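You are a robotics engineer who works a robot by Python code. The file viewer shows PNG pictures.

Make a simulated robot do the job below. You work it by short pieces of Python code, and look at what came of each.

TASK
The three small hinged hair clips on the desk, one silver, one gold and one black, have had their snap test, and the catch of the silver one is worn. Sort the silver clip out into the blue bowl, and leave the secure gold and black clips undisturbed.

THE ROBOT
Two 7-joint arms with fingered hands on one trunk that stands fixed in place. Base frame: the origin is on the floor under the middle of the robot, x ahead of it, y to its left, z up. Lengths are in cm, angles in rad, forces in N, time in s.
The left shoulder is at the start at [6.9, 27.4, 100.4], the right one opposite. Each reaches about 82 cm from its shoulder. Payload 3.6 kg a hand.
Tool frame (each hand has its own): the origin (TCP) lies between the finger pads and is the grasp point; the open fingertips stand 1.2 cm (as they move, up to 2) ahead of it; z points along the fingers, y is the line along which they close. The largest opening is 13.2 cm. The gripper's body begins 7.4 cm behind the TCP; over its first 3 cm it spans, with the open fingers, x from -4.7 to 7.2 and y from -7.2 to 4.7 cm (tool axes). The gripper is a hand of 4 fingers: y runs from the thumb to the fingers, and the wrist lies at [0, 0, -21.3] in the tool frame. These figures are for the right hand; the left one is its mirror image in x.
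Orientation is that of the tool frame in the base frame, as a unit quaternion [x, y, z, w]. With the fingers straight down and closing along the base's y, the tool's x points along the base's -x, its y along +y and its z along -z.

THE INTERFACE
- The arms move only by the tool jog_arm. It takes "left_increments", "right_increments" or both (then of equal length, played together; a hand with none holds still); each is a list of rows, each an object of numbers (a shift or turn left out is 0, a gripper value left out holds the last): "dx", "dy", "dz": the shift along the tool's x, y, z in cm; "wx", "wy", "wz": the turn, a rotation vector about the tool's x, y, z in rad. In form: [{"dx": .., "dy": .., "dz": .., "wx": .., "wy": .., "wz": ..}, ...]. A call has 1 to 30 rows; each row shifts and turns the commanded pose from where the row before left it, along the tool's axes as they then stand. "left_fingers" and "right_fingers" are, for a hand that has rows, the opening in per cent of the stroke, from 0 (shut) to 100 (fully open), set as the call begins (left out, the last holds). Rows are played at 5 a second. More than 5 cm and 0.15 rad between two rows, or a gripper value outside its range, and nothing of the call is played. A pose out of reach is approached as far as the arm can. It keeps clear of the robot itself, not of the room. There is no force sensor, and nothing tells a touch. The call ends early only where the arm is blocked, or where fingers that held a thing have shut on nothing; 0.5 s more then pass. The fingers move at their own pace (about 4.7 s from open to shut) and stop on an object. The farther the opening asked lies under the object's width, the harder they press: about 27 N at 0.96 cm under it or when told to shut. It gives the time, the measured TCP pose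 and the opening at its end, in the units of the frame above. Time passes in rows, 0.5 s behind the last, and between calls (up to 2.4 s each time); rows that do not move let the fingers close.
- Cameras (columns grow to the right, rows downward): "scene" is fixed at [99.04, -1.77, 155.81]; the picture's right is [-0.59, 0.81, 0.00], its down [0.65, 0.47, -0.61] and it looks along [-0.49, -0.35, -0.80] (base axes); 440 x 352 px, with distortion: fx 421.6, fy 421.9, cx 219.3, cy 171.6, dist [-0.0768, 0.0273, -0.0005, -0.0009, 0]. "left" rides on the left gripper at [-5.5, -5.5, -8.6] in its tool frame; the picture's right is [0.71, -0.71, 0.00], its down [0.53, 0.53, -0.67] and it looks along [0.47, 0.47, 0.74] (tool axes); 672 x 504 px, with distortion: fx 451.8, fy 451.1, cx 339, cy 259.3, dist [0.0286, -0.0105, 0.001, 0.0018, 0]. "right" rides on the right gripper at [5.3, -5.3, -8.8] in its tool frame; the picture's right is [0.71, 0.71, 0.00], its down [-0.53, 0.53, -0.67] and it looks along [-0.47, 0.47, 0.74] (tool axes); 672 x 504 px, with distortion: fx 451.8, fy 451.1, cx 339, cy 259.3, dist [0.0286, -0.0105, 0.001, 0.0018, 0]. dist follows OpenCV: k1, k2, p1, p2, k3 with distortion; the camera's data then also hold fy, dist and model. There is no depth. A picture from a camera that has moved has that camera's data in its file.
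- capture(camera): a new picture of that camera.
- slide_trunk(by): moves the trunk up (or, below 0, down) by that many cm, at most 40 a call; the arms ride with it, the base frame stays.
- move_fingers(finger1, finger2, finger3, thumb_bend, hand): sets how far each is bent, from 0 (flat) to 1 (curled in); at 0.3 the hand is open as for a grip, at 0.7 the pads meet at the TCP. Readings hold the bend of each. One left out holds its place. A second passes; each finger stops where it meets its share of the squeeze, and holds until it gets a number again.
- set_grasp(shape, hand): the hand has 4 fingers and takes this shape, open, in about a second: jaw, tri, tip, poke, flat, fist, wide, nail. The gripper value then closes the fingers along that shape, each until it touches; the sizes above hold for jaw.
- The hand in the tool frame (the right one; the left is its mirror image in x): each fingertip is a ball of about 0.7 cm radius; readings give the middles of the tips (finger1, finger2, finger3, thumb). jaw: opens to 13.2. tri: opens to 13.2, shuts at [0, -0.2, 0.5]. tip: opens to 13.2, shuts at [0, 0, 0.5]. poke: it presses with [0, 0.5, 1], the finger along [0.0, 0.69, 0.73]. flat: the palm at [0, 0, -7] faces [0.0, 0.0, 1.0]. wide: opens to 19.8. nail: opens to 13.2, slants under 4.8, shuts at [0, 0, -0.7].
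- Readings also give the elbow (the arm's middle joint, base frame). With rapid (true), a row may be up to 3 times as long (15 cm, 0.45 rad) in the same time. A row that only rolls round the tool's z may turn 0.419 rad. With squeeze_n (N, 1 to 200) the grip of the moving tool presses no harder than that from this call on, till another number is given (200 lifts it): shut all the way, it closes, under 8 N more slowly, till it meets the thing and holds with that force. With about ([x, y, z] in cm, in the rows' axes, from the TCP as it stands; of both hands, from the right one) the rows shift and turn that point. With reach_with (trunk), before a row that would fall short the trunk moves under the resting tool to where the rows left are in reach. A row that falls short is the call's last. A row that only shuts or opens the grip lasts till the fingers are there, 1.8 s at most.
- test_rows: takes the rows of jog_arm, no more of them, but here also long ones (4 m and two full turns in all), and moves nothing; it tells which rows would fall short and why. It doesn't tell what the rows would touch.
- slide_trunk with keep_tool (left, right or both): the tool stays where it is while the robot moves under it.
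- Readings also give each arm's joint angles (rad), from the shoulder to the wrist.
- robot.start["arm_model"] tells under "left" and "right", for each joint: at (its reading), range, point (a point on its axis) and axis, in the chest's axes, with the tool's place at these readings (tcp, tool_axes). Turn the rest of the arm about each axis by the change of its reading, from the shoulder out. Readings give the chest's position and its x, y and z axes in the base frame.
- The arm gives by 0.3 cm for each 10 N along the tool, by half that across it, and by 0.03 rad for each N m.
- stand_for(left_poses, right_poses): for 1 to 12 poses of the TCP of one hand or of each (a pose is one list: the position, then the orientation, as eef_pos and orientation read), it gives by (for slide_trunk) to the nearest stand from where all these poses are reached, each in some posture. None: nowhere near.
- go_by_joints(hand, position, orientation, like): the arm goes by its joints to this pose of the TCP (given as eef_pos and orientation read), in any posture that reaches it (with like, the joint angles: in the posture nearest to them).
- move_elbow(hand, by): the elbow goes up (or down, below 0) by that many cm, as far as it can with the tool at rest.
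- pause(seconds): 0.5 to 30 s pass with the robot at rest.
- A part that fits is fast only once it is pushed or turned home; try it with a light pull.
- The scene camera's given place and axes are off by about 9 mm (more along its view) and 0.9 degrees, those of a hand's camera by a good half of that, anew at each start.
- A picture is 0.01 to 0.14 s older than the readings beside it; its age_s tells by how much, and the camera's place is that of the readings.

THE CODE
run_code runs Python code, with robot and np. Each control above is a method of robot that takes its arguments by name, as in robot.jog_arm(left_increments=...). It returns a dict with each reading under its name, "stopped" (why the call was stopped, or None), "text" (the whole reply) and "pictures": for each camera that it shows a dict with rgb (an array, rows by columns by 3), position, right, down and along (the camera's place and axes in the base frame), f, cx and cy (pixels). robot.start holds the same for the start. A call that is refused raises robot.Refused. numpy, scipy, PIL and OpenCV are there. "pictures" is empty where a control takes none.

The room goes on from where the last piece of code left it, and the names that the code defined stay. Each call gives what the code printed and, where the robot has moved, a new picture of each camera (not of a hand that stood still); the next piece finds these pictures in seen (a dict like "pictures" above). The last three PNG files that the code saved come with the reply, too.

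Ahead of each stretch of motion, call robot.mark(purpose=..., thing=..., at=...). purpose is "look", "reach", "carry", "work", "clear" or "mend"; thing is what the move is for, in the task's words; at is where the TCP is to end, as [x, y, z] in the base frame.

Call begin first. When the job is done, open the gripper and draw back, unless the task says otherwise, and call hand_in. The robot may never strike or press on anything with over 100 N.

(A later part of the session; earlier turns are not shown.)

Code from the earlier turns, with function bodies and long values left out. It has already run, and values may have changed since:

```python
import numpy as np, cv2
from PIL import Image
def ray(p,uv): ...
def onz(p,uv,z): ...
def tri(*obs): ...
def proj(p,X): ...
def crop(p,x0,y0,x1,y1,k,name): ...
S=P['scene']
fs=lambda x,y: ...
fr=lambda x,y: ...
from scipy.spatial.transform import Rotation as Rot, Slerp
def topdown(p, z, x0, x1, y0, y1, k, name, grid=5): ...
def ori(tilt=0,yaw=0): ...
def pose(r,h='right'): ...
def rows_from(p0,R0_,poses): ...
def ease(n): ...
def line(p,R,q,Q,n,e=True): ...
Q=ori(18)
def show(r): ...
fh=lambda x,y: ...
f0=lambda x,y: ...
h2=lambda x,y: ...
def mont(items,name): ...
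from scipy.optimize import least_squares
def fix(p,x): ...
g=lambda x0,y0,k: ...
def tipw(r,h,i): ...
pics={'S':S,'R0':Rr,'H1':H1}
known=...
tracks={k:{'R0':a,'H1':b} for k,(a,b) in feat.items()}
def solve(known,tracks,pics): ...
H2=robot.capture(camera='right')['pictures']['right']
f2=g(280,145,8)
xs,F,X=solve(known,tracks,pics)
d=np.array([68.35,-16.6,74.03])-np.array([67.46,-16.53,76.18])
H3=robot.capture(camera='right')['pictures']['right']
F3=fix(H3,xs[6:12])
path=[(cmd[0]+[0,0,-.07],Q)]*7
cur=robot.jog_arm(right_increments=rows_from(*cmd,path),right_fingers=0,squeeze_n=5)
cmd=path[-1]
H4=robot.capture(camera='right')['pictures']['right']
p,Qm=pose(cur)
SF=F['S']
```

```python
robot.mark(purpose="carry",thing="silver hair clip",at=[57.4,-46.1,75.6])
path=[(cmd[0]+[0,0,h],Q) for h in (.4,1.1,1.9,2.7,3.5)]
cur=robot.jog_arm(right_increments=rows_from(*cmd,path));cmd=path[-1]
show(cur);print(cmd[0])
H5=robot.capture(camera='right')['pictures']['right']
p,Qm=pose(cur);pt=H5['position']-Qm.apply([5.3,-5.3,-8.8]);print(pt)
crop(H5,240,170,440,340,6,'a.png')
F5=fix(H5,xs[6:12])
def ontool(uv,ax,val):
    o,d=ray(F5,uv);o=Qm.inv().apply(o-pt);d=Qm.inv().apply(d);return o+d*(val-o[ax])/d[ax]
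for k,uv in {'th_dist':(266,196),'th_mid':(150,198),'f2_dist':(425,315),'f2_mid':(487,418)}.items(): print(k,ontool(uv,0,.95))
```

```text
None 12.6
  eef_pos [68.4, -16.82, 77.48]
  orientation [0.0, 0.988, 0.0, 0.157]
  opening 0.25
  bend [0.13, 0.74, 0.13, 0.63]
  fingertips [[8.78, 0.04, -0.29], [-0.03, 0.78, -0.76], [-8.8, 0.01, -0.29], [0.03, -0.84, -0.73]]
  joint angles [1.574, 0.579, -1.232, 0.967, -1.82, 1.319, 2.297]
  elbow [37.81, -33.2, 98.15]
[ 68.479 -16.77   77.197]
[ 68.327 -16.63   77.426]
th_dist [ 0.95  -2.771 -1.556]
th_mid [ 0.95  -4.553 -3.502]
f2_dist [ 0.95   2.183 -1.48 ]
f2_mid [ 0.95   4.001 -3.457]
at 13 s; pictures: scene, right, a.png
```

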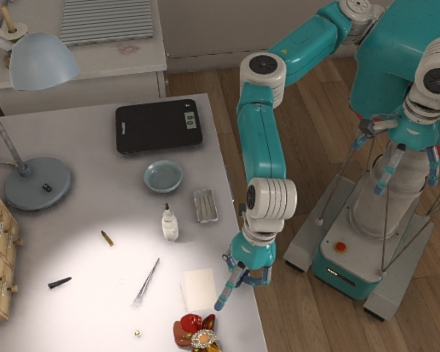

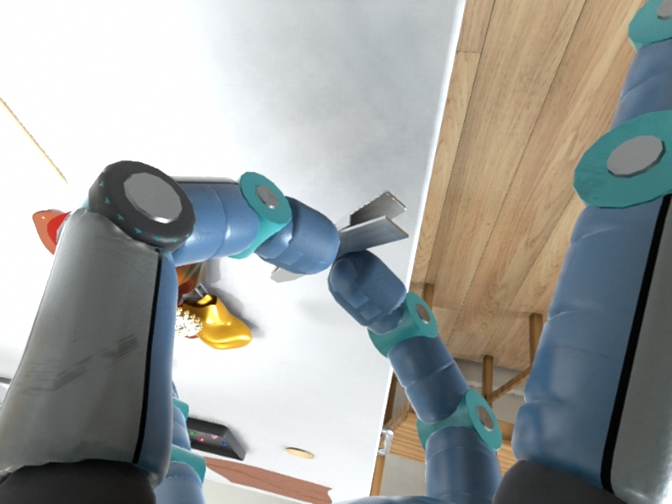

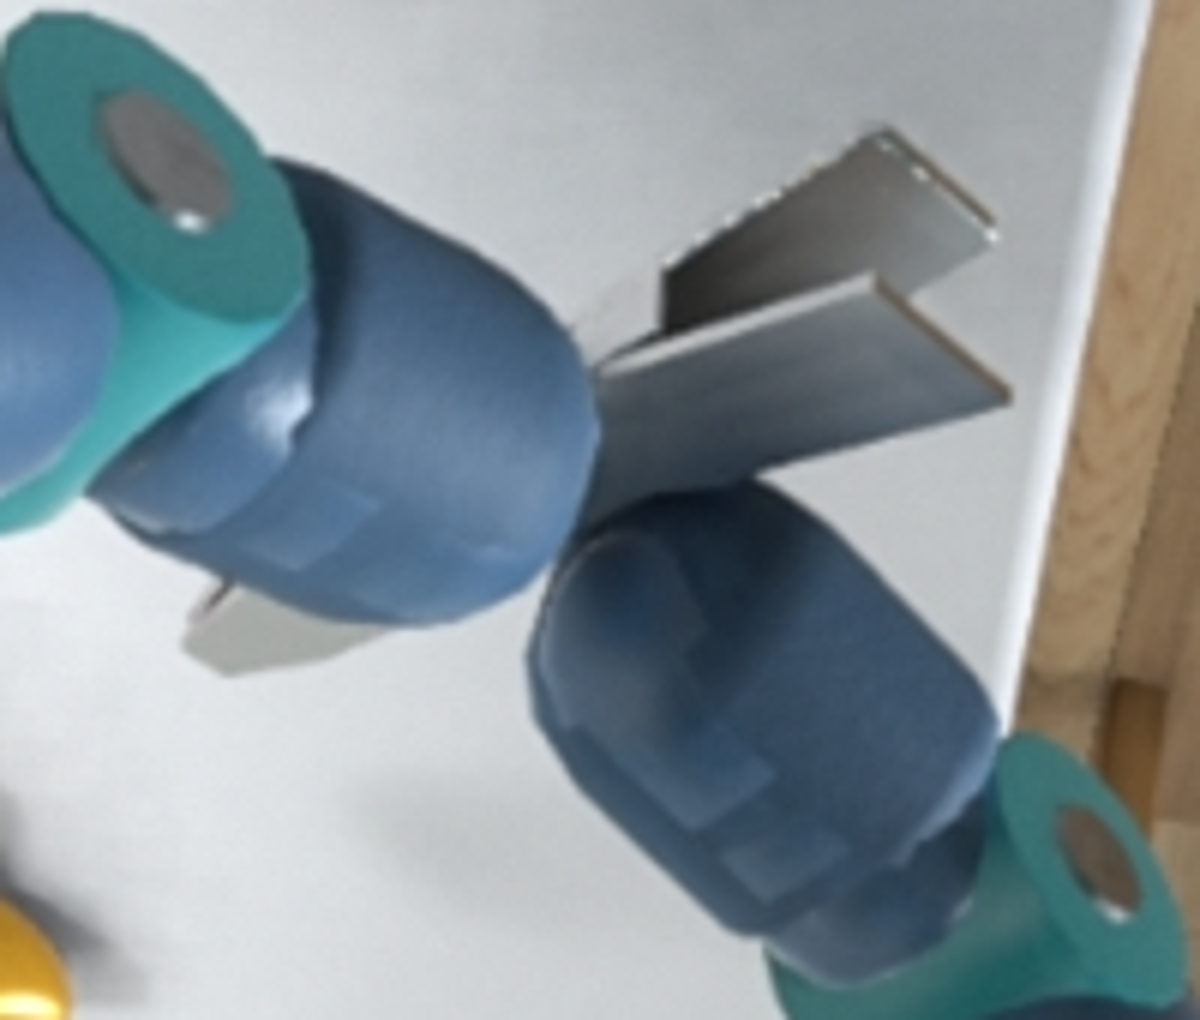

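```python
H6=robot.capture(camera='right')['pictures']['right']
mont([(H4,330,180,90,90,5),(H5,330,180,90,90,5),(H6,330,180,90,90,5)],'a.png')
def gray(p,b=(340,185,412,250)): return cv2.cvtColor(p['rgb'][b[1]:b[3],b[0]:b[2]],cv2.COLOR_RGB2GRAY)
pts=np.array([[[386.5,191.5]],[[405.5,208.5]],[[385,215.5]],[[408,236]],[[271,277]]],np.float32)
G_=lambda p:cv2.cvtColor(p['rgb'],cv2.COLOR_RGB2GRAY)
for o in (seen['right'],H6): print((cv2.calcOpticalFlowPyrLK(G_(H5),G_(o),pts,None,winSize=(13,13))[0]-pts)[:,0].round(2).tolist())
# clip pose in the hand
f6=g(240,170,6)
model=np.array([[0,-.39,.05],[0,.39,.05],[-.06,-.39,1.03],[-.06,.39,1.03],[4.55,-.15,.2],[4.55,.15,.2],[1.25,-.39,.08]])
obs={'H3':(H3,[(865,235),(998,350),(828,413),(977,542),(224,643),(265,672),(662,360)]),
'H4':(H4,[(848,205),(980,325),(803,380),(960,512),(213,628),(255,658),(645,325)]),
'H5':(H5,[(882,128),(997,235),(872,276),(1012,400),(182,645),(226,676),(663,270)])}
for k,(Hh,uvs) in obs.items():
    Fh=fix(Hh,xs[6:12]);ptk=Hh['position']-Qm.apply([5.3,-5.3,-8.8]);uv=np.array([f6(*u) for u in uvs])
    o=least_squares(lambda x:(proj(Fh,ptk+x[:3]+Rot.from_rotvec(x[3:]).apply(model-[2,0,0]))-uv).ravel(),np.zeros(6))
    print(k,o.x[:3],np.degrees(o.x[3:]),o.cost)
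```

```text
[[0.019999999552965164, 0.8199999928474426], [-4.179999828338623, -3.130000114440918], [-0.23999999463558197, -0.029999999329447746], [-1.1699999570846558, -0.25999999046325684], [1.7300000190734863, -0.9100000262260437]]
[[0.009999999776482582, 0.1599999964237213], [-0.1899999976158142, -0.11999999731779099], [-0.03999999910593033, 0.0], [-0.20000000298023224, -0.05000000074505806], [0.3199999928474426, -0.10000000149011612]]
H3 [ 0.204  0.245 -0.333] [ 3.049 -0.945  0.789] 5.386678412637992
H4 [ 0.135  0.101 -0.324] [ 4.084 -0.802  1.516] 6.093749649734433
H5 [ 0.181  0.1   -0.57 ] [  2.316 -10.321  -1.209] 7.203840998182692
at 13 s; pictures: a.png
```

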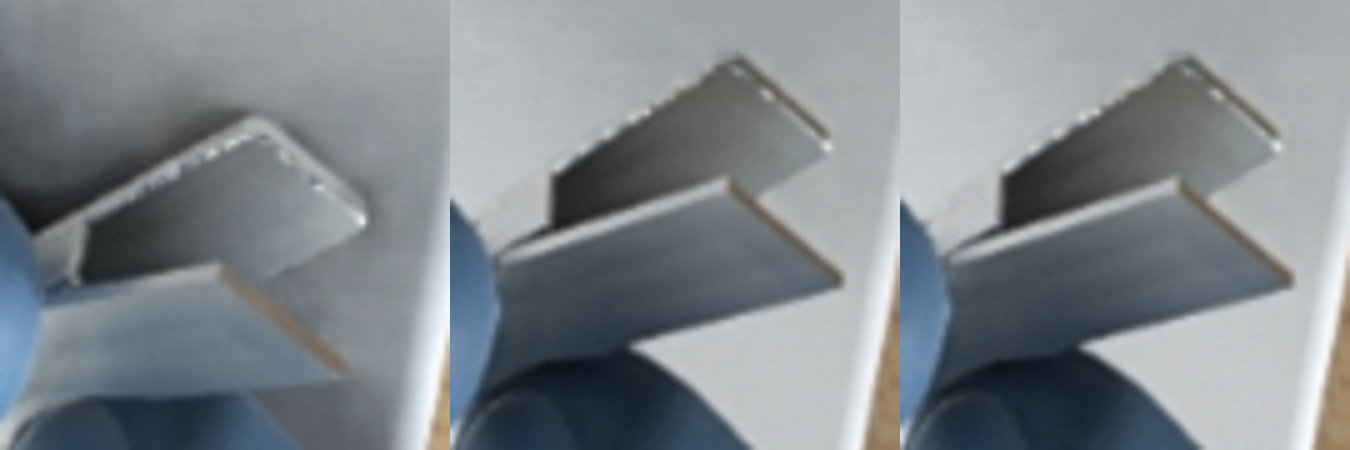

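```python
from scipy.interpolate import CubicSpline
mont([(H5,330,180,90,90,5),(seen['right'],330,180,90,90,5),(H6,330,180,90,90,5)],'a.png')
now=np.array([68.36,-16.72,77.45]);off=now-cmd[0]
W=np.array([now,[62.3,-24,80.6],[53.9,-35.5,82.5],[57.3,-46.1,80.5]])
u=np.r_[0,np.cumsum(np.linalg.norm(np.diff(W,axis=0),axis=1))];cs_=CubicSpline(u/u[-1],W,bc_type='natural')
ts=ease(24)
plan=[(cs_(t),ori(18*(1-t),0)) for t in ts]
for q,Qq in plan:
    far=q+Qq.apply([-9,0,-.3]);near=q+Qq.apply([9,0,-.3]);kn=q+Qq.apply([0,-4.6,-3.5])
    print(q.round(1),'inside edge %.1f'%((q[0]-q[1]-82.25)*.707),'bottle %.1f %.1f'%(np.hypot(*(far[:2]-[67.7,-35.2]))-2.7,np.hypot(*(kn[:2]-[67.7,-35.2]))-3),'near',near.round(1))
path=[(q-off,Qq) for q,Qq in plan]
print(robot.test_rows(right_increments=rows_from(*cmd,path+[(path[-1][0]-[0,0,5.5],path[-1][1])]))['text'])
```

```text
[ 68.3 -16.9  77.5] inside edge 2.0 bottle 17.8 10.8 near [ 59.6 -16.9  75. ]
[ 68.  -17.2  77.7] inside edge 2.1 bottle 17.3 10.4 near [ 59.3 -17.2  75.2]
[ 67.5 -17.8  78. ] inside edge 2.2 bottle 16.6 9.8 near [ 58.8 -17.8  75.6]
[ 66.9 -18.6  78.3] inside edge 2.3 bottle 15.6 9.1 near [ 58.2 -18.6  76. ]
[ 66.1 -19.6  78.8] inside edge 2.4 bottle 14.4 8.3 near [ 57.4 -19.6  76.6]
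[ 65.2 -20.8  79.3] inside edge 2.6 bottle 13.0 7.4 near [ 56.4 -20.8  77.2]
[ 64.1 -22.   79.8] inside edge 2.7 bottle 11.4 6.7 near [ 55.3 -22.   77.9]
[ 62.8 -23.5  80.4] inside edge 2.8 bottle 9.6 6.1 near [ 54.  -23.5  78.6]
[ 61.4 -25.   80.9] inside edge 2.9 bottle 7.8 6.1 near [ 52.5 -25.   79.3]
[ 59.8 -26.6  81.4] inside edge 2.9 bottle 6.0 6.5 near [ 50.9 -26.6  80. ]
[ 58.1 -28.3  81.9] inside edge 2.9 bottle 4.3 7.4 near [ 49.2 -28.3  80.6]
[ 56.6 -30.   82.2] inside edge 3.1 bottle 2.9 8.6 near [ 47.7 -30.   81.1]
[ 55.3 -31.8  82.5] inside edge 3.5 bottle 2.2 9.9 near [ 46.4 -31.8  81.5]
[ 54.4 -33.7  82.5] inside edge 4.1 bottle 2.0 11.1 near [ 45.4 -33.7  81.8]
[ 53.9 -35.5  82.5] inside edge 5.1 bottle 2.2 12.0 near [ 44.9 -35.5  81.9]
[ 53.9 -37.4  82.3] inside edge 6.3 bottle 2.6 12.6 near [ 44.9 -37.4  81.9]
[ 54.2 -39.1  82.1] inside edge 7.8 bottle 3.3 13.2 near [ 45.2 -39.1  81.8]
[ 54.7 -40.8  81.7] inside edge 9.4 bottle 4.1 13.6 near [ 45.7 -40.8  81.6]
[ 55.4 -42.3  81.4] inside edge 10.9 bottle 5.1 14.1 near [ 46.4 -42.3  81.4]
[ 56.  -43.6  81.1] inside edge 12.2 bottle 6.1 14.5 near [ 47.  -43.6  81.2]
[ 56.5 -44.6  80.9] inside edge 13.4 bottle 7.0 15.0 near [ 47.5 -44.6  81. ]
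[ 56.9 -45.4  80.7] inside edge 14.2 bottle 7.7 15.3 near [ 47.9 -45.4  80.9]
[ 57.2 -45.9  80.5] inside edge 14.8 bottle 8.1 15.6 near [ 48.2 -45.9  80.8]
[ 57.3 -46.1  80.5] inside edge 15.0 bottle 8.3 15.7 near [ 48.3 -46.1  80.8]
every row is in reach
right fingertips at the last pose, as now bent (base frame): [[48.6, -46.2, 75.3], [57.4, -45.4, 75.7], [66.2, -46.1, 75.3], [57.4, -47.0, 75.7]]
at 13 s; pictures: scene, a.png
```

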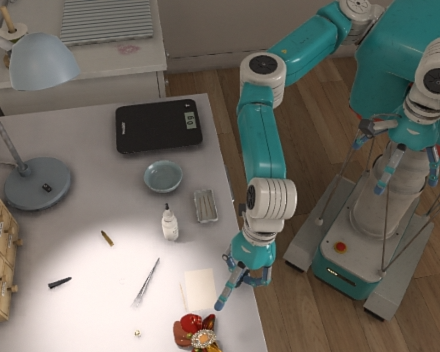

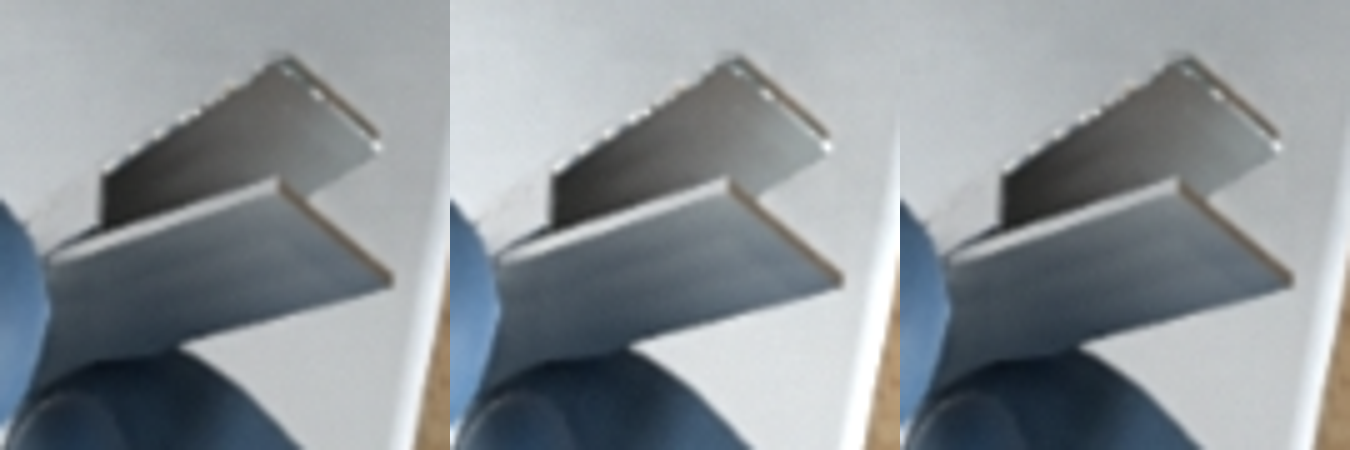

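```python
W=np.array([now,[64.0,-24.0,80.0],[53.7,-35.5,81.8],[57.3,-46.1,80.3]])
u=np.r_[0,np.cumsum(np.linalg.norm(np.diff(W,axis=0),axis=1))];cs_=CubicSpline(u/u[-1],W,bc_type='natural')
plan=[(cs_(t),ori(18*(1-t),0)) for t in ease(25)]
mb=min(np.hypot(*((q+Qq.apply([-9,0,-.3]))[:2]-[67.7,-35.4]))-2.7 for q,Qq in plan);print('bottle margin',mb)
assert mb>1.9
path=[(q-off,Qq) for q,Qq in plan]
cur=robot.jog_arm(right_increments=rows_from(*cmd,path));cmd=path[-1]
show(cur)
H7=robot.capture(camera='right')['pictures']['right']
p,Qm=pose(cur);pt=H7['position']-Qm.apply([5.3,-5.3,-8.8]);print(pt)
crop(H7,0,0,672,504,2,'a.png')
```

```text
bottle margin 1.99188062899192
None 18.1
  eef_pos [57.35, -46.25, 80.37]
  orientation [-0.001, 1.0, -0.003, 0.002]
  opening 0.24
  bend [0.13, 0.74, 0.13, 0.63]
  fingertips [[8.78, 0.04, -0.29], [-0.03, 0.78, -0.76], [-8.8, 0.01, -0.29], [-0.03, -0.81, -0.57]]
  joint angles [1.414, 1.204, -1.168, 1.141, -1.518, 1.588, 1.813]
  elbow [28.27, -50.33, 101.29]
[ 57.335 -46.142  80.43 ]
at 18 s; pictures: scene, right, a.png
```

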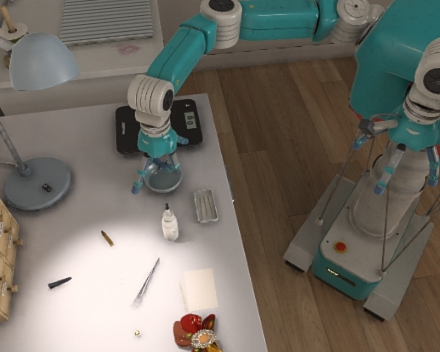

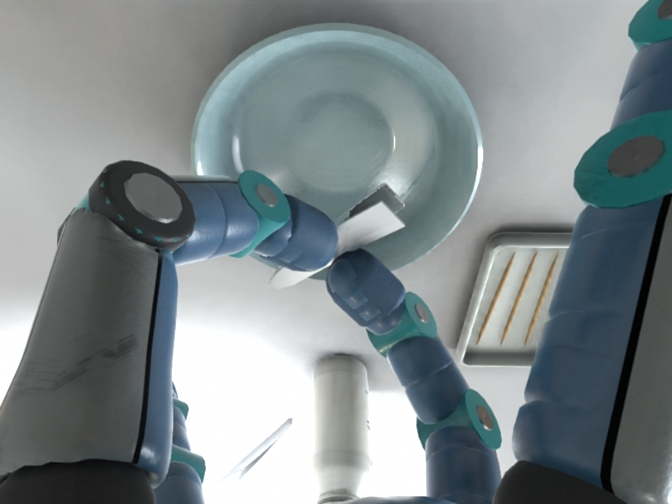

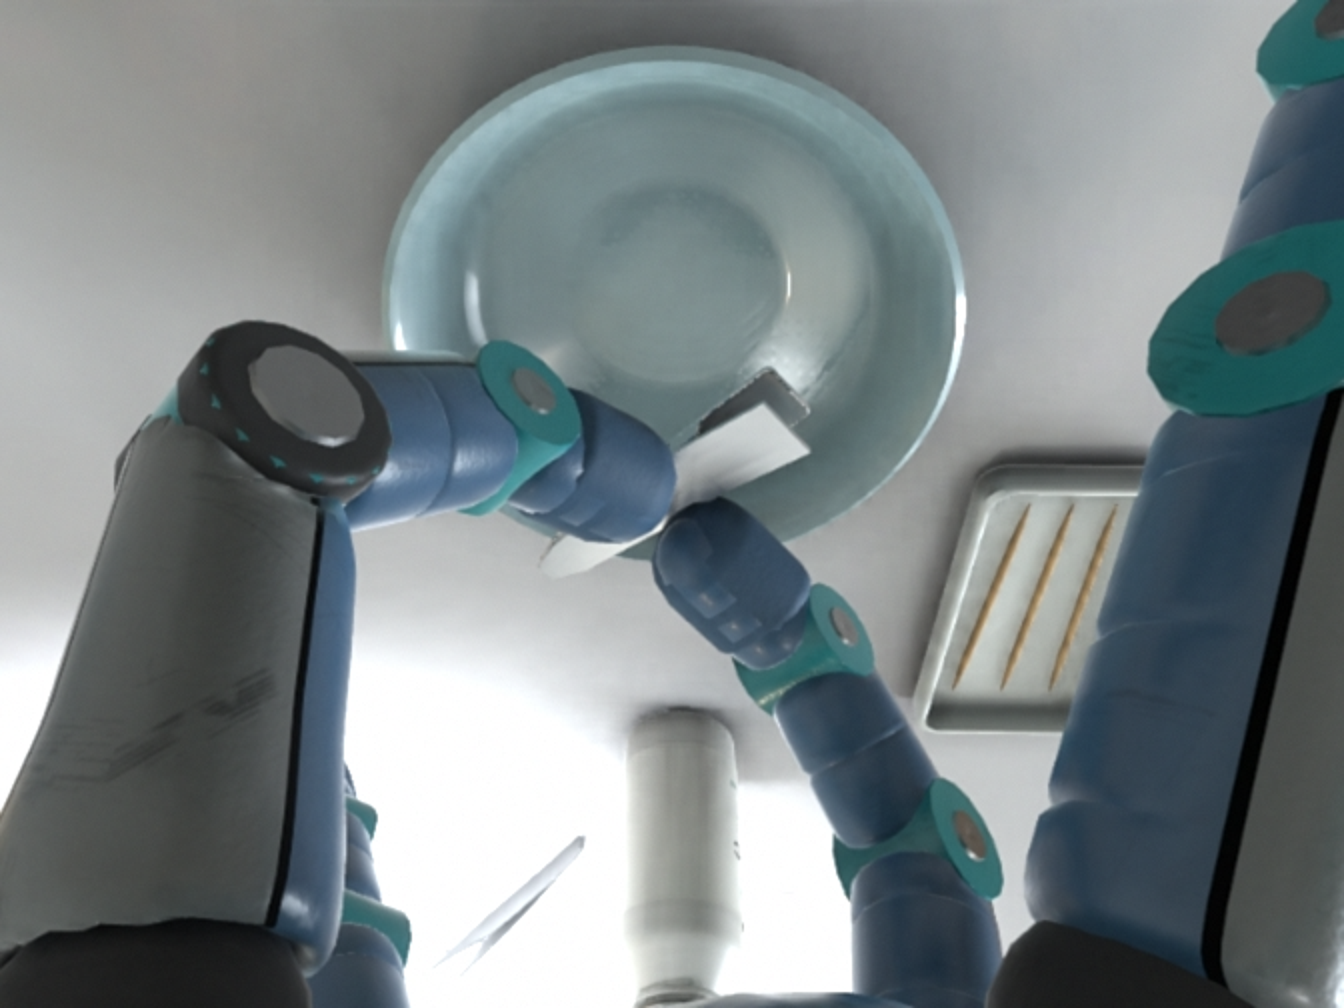

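```python
F7=fix(H7,xs[6:12])
def circ(pts):
    A=np.c_[2*pts[:,:2],np.ones(len(pts))];c=np.linalg.lstsq(A,(pts[:,:2]**2).sum(1),rcond=None)[0];r=np.sqrt(c[2]+c[0]**2+c[1]**2)
    return c[:2].round(2),round(r,2),np.std(np.linalg.norm(pts[:,:2]-c[:2],axis=1)).round(2)
rim=[(670,60),(520,100),(425,195),(384,310),(830,108),(925,200),(966,310),(930,430),(860,503),(795,540),(640,560)]
gs=g(135,150,16);rimS=[(142,430),(200,280),(330,185),(470,160),(620,195),(730,290),(768,390),(700,550),(580,632),(440,657),(280,618),(190,540)]
for z in (76,76.5,77,77.5):
    print(z,circ(np.array([onz(F7,h2(*u),z) for u in rim])),circ(np.array([onz(SF,gs(*u),z) for u in rimS])))
bot=[(680,188),(610,215),(575,285),(610,355),(680,382),(755,355),(790,285),(755,213)]
for z in (74.3,74.6,74.9,75.2): print(z,circ(np.array([onz(F7,h2(*u),z) for u in bot])))
print('picks',[onz(F7,h2(*u),74.3).round(2) for u in ((1028,503),(954,688),(1073,505),(1003,690))])
uv=np.array([h2(*u) for u in [(772,368),(810,411),(764,402),(810,452),(539,567),(553,578),(700,420)]])
o=least_squares(lambda x:(proj(F7,pt+x[:3]+Rot.from_rotvec(x[3:]).apply(model-[2,0,0]))-uv).ravel(),np.zeros(6))
print(o.x[:3],np.degrees(o.x[3:]),o.cost);print(o.x[:3]+Rot.from_rotvec(o.x[3:]).apply(model-[2,0,0]))
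```

```text
76 (array([ 57.84, -45.57]), np.float64(4.73), np.float64(0.05)) (array([ 56.89, -46.57]), np.float64(4.58), np.float64(0.07))
76.5 (array([ 57.62, -45.79]), np.float64(4.56), np.float64(0.05)) (array([ 57.15, -46.29]), np.float64(4.56), np.float64(0.07))
77 (array([ 57.4 , -46.01]), np.float64(4.38), np.float64(0.05)) (array([ 57.41, -46.01]), np.float64(4.53), np.float64(0.07))
77.5 (array([ 57.18, -46.23]), np.float64(4.2), np.float64(0.05)) (array([ 57.68, -45.73]), np.float64(4.5), np.float64(0.07))
74.3 (array([ 57.41, -45.8 ]), np.float64(1.91), np.float64(0.02))
74.6 (array([ 57.31, -45.91]), np.float64(1.87), np.float64(0.02))
74.9 (array([ 57.2 , -46.02]), np.float64(1.83), np.float64(0.02))
75.2 (array([ 57.09, -46.13]), np.float64(1.79), np.float64(0.01))
picks [array([ 55.63, -36.98,  74.3 ]), array([ 60.36, -32.65,  74.3 ]), array([ 54.97, -36.26,  74.3 ]), array([ 59.49, -31.69,  74.3 ])]
[-0.056  0.041 -0.502] [12.538  3.032 -0.542] 9.636787977797981
[[-2.056 -0.343 -0.431]
 [-2.045  0.418 -0.262]
 [-2.066 -0.556  0.528]
 [-2.054  0.206  0.697]
 [ 2.498 -0.158 -0.476]
 [ 2.503  0.135 -0.411]
 [-0.807 -0.354 -0.468]]
at 18 s; pictures: none, as the robot has not moved
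```

```python
T=np.array([57.25,-45.85,75.7])
robot.mark(purpose="carry",thing="silver hair clip",at=list(map(float,T)))
d=T-np.array([57.34,-46.17,80.38])
path=line(cmd[0],cmd[1],cmd[0]+d,cmd[1],7)
cur=robot.jog_arm(right_increments=rows_from(*cmd,path));cmd=path[-1]
show(cur)
Ha=robot.capture(camera='right')['pictures']['right'];crop(Ha,0,0,672,504,1,'a.png')
if cur['stopped'] is None:
    robot.mark(purpose="clear",thing="silver hair clip",at=list(map(float,T)))
    cur=robot.jog_arm(right_increments=[{}]*2,right_fingers=11)
    show(cur)
```

```text
None 19.8
  eef_pos [57.34, -45.9, 75.61]
  orientation [-0.001, 1.0, -0.003, 0.002]
  opening 0.24
  bend [0.13, 0.74, 0.13, 0.63]
  fingertips [[8.78, 0.04, -0.29], [-0.03, 0.78, -0.76], [-8.8, 0.01, -0.29], [0.06, -0.8, -0.69]]
  joint angles [1.339, 1.175, -1.182, 1.145, -1.539, 1.499, 1.824]
  elbow [29.03, -50.01, 99.28]
None 21.5
  eef_pos [57.51, -46.02, 75.68]
  orientation [-0.001, 1.0, -0.003, 0.002]
  opening 1.45
  bend [0.05, 0.72, 0.05, 0.59]
  fingertips [[9.59, -0.04, -0.94], [0.02, 1.33, -0.75], [-9.7, 0.01, -0.89], [-0.02, -1.38, -0.74]]
  joint angles [1.339, 1.176, -1.18, 1.145, -1.539, 1.501, 1.824]
  elbow [29.03, -50.01, 99.28]
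at 21 s; pictures: scene, right, a.png
```

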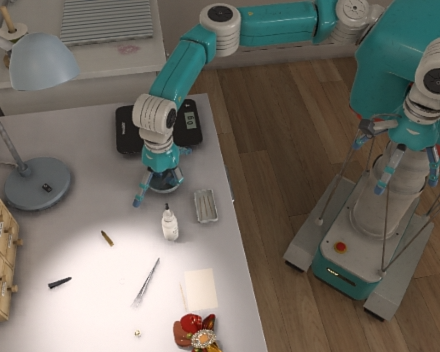

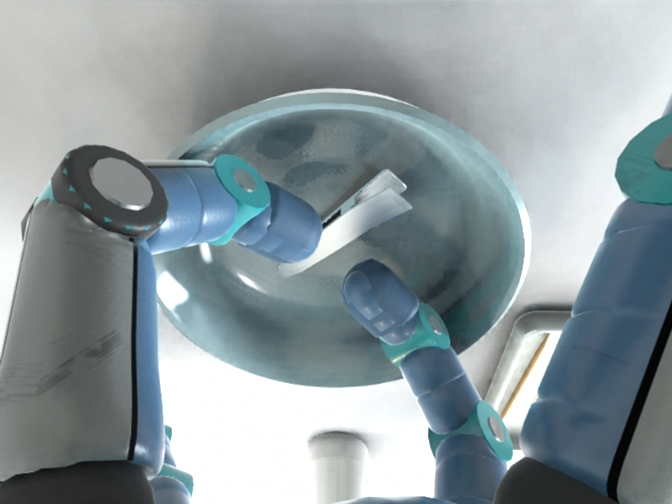

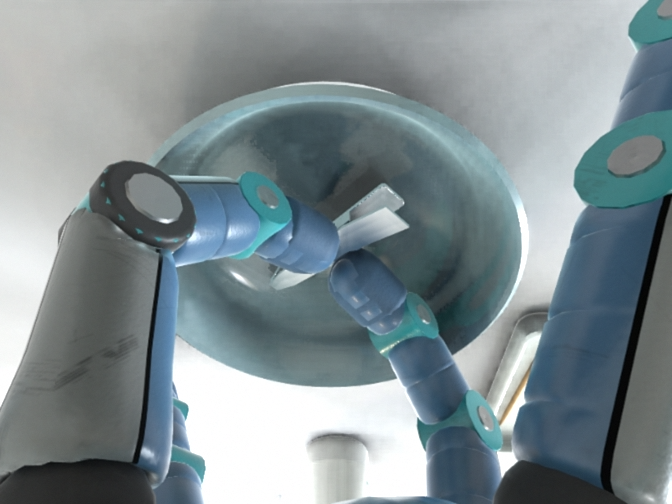

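```python
robot.mark(purpose="clear",thing="silver hair clip",at=[52.0,-46.0,92.0])
path=[(cmd[0]+[0,0,h],cmd[1]) for h in (.6,1.8,3.3,4.8)]
cur=robot.jog_arm(right_increments=rows_from(*cmd,path));cmd=path[-1]
Hb=robot.capture(camera='right')['pictures']['right'];crop(Hb,0,0,672,504,2,'a.png')
path=line(cmd[0],cmd[1],cmd[0]+[-5.3,0,11.5],cmd[1],14)
cur=robot.jog_arm(right_increments=rows_from(*cmd,path),right_fingers=70);cmd=path[-1]
show(cur)
S9=robot.capture(camera='scene')['pictures']['scene']
mont([(S,30,140,240,212,3),(S9,30,140,240,212,3)],'b.png')
df=np.abs(S9['rgb'].astype(int)-S['rgb']).clip(0,63).astype(np.uint8)*4
Image.fromarray(df).resize((880,704)).save('c.png')
```

```text
None 26.0
  eef_pos [52.0, -45.85, 92.03]
  orientation [-0.001, 1.0, -0.003, 0.002]
  opening 9.05
  bend [0.09, 0.42, 0.09, 0.42]
  fingertips [[9.24, -0.01, -0.61], [-0.01, 5.17, 0.43], [-9.25, 0.06, -0.58], [-0.01, -5.29, 0.44]]
  joint angles [1.55, 1.388, -1.082, 1.356, -1.429, 1.813, 1.918]
  elbow [24.83, -52.69, 106.19]
at 26 s; pictures: scene, right, a.png, b.png, c.png
```

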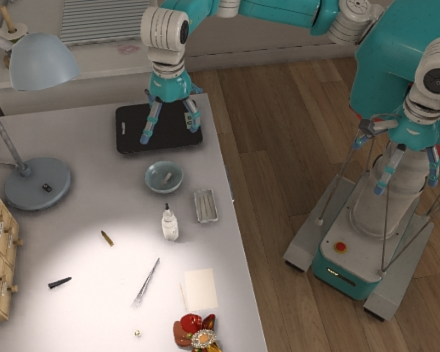

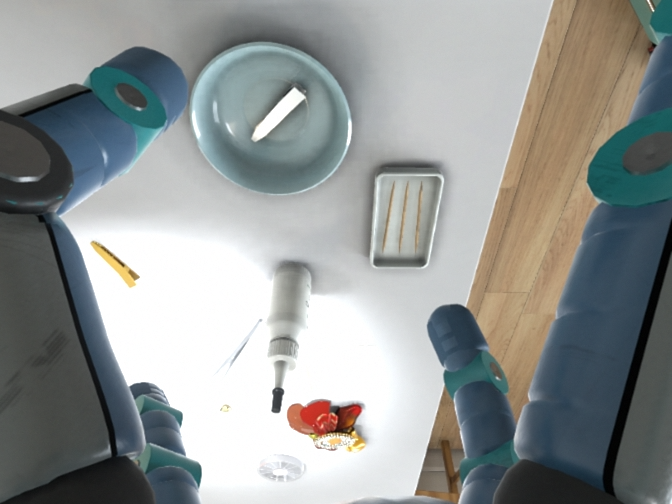

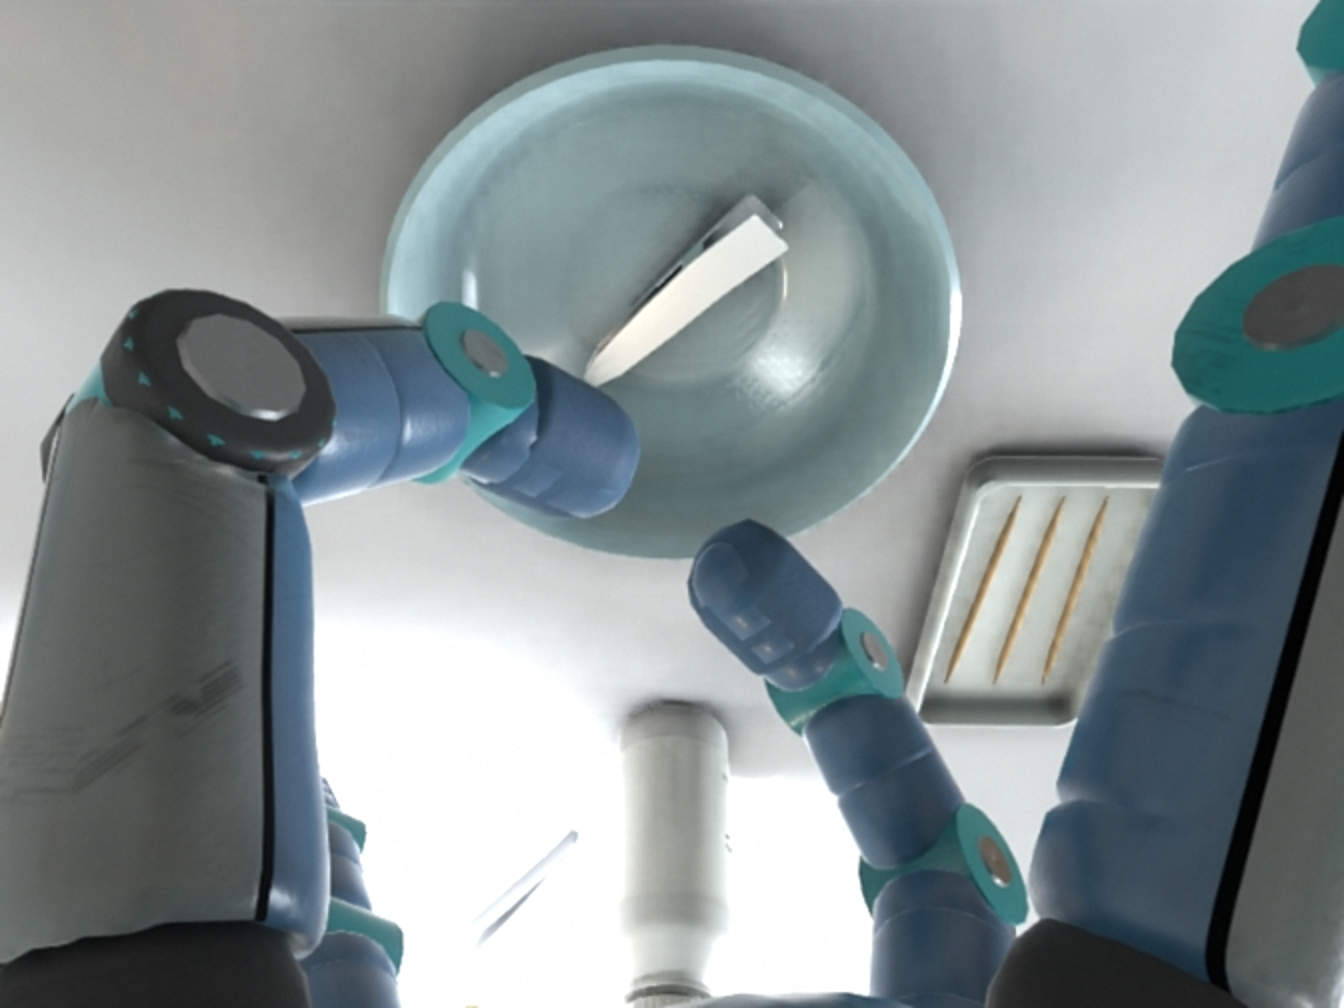

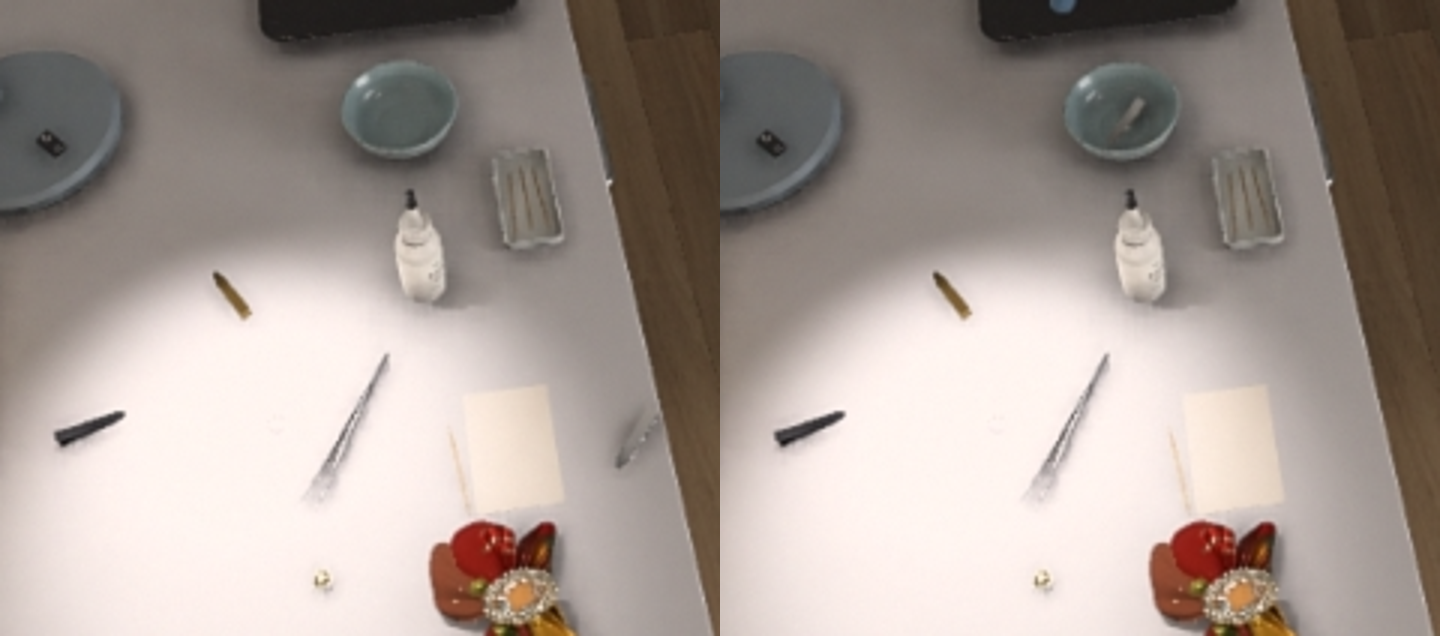

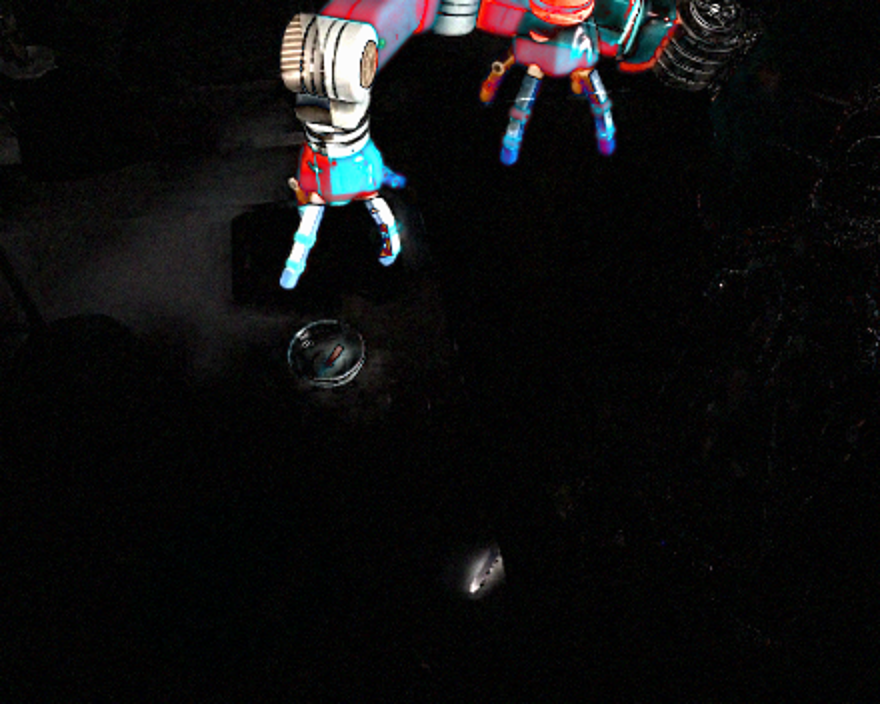

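Request:
hand_in()

```text
Handed in.
```

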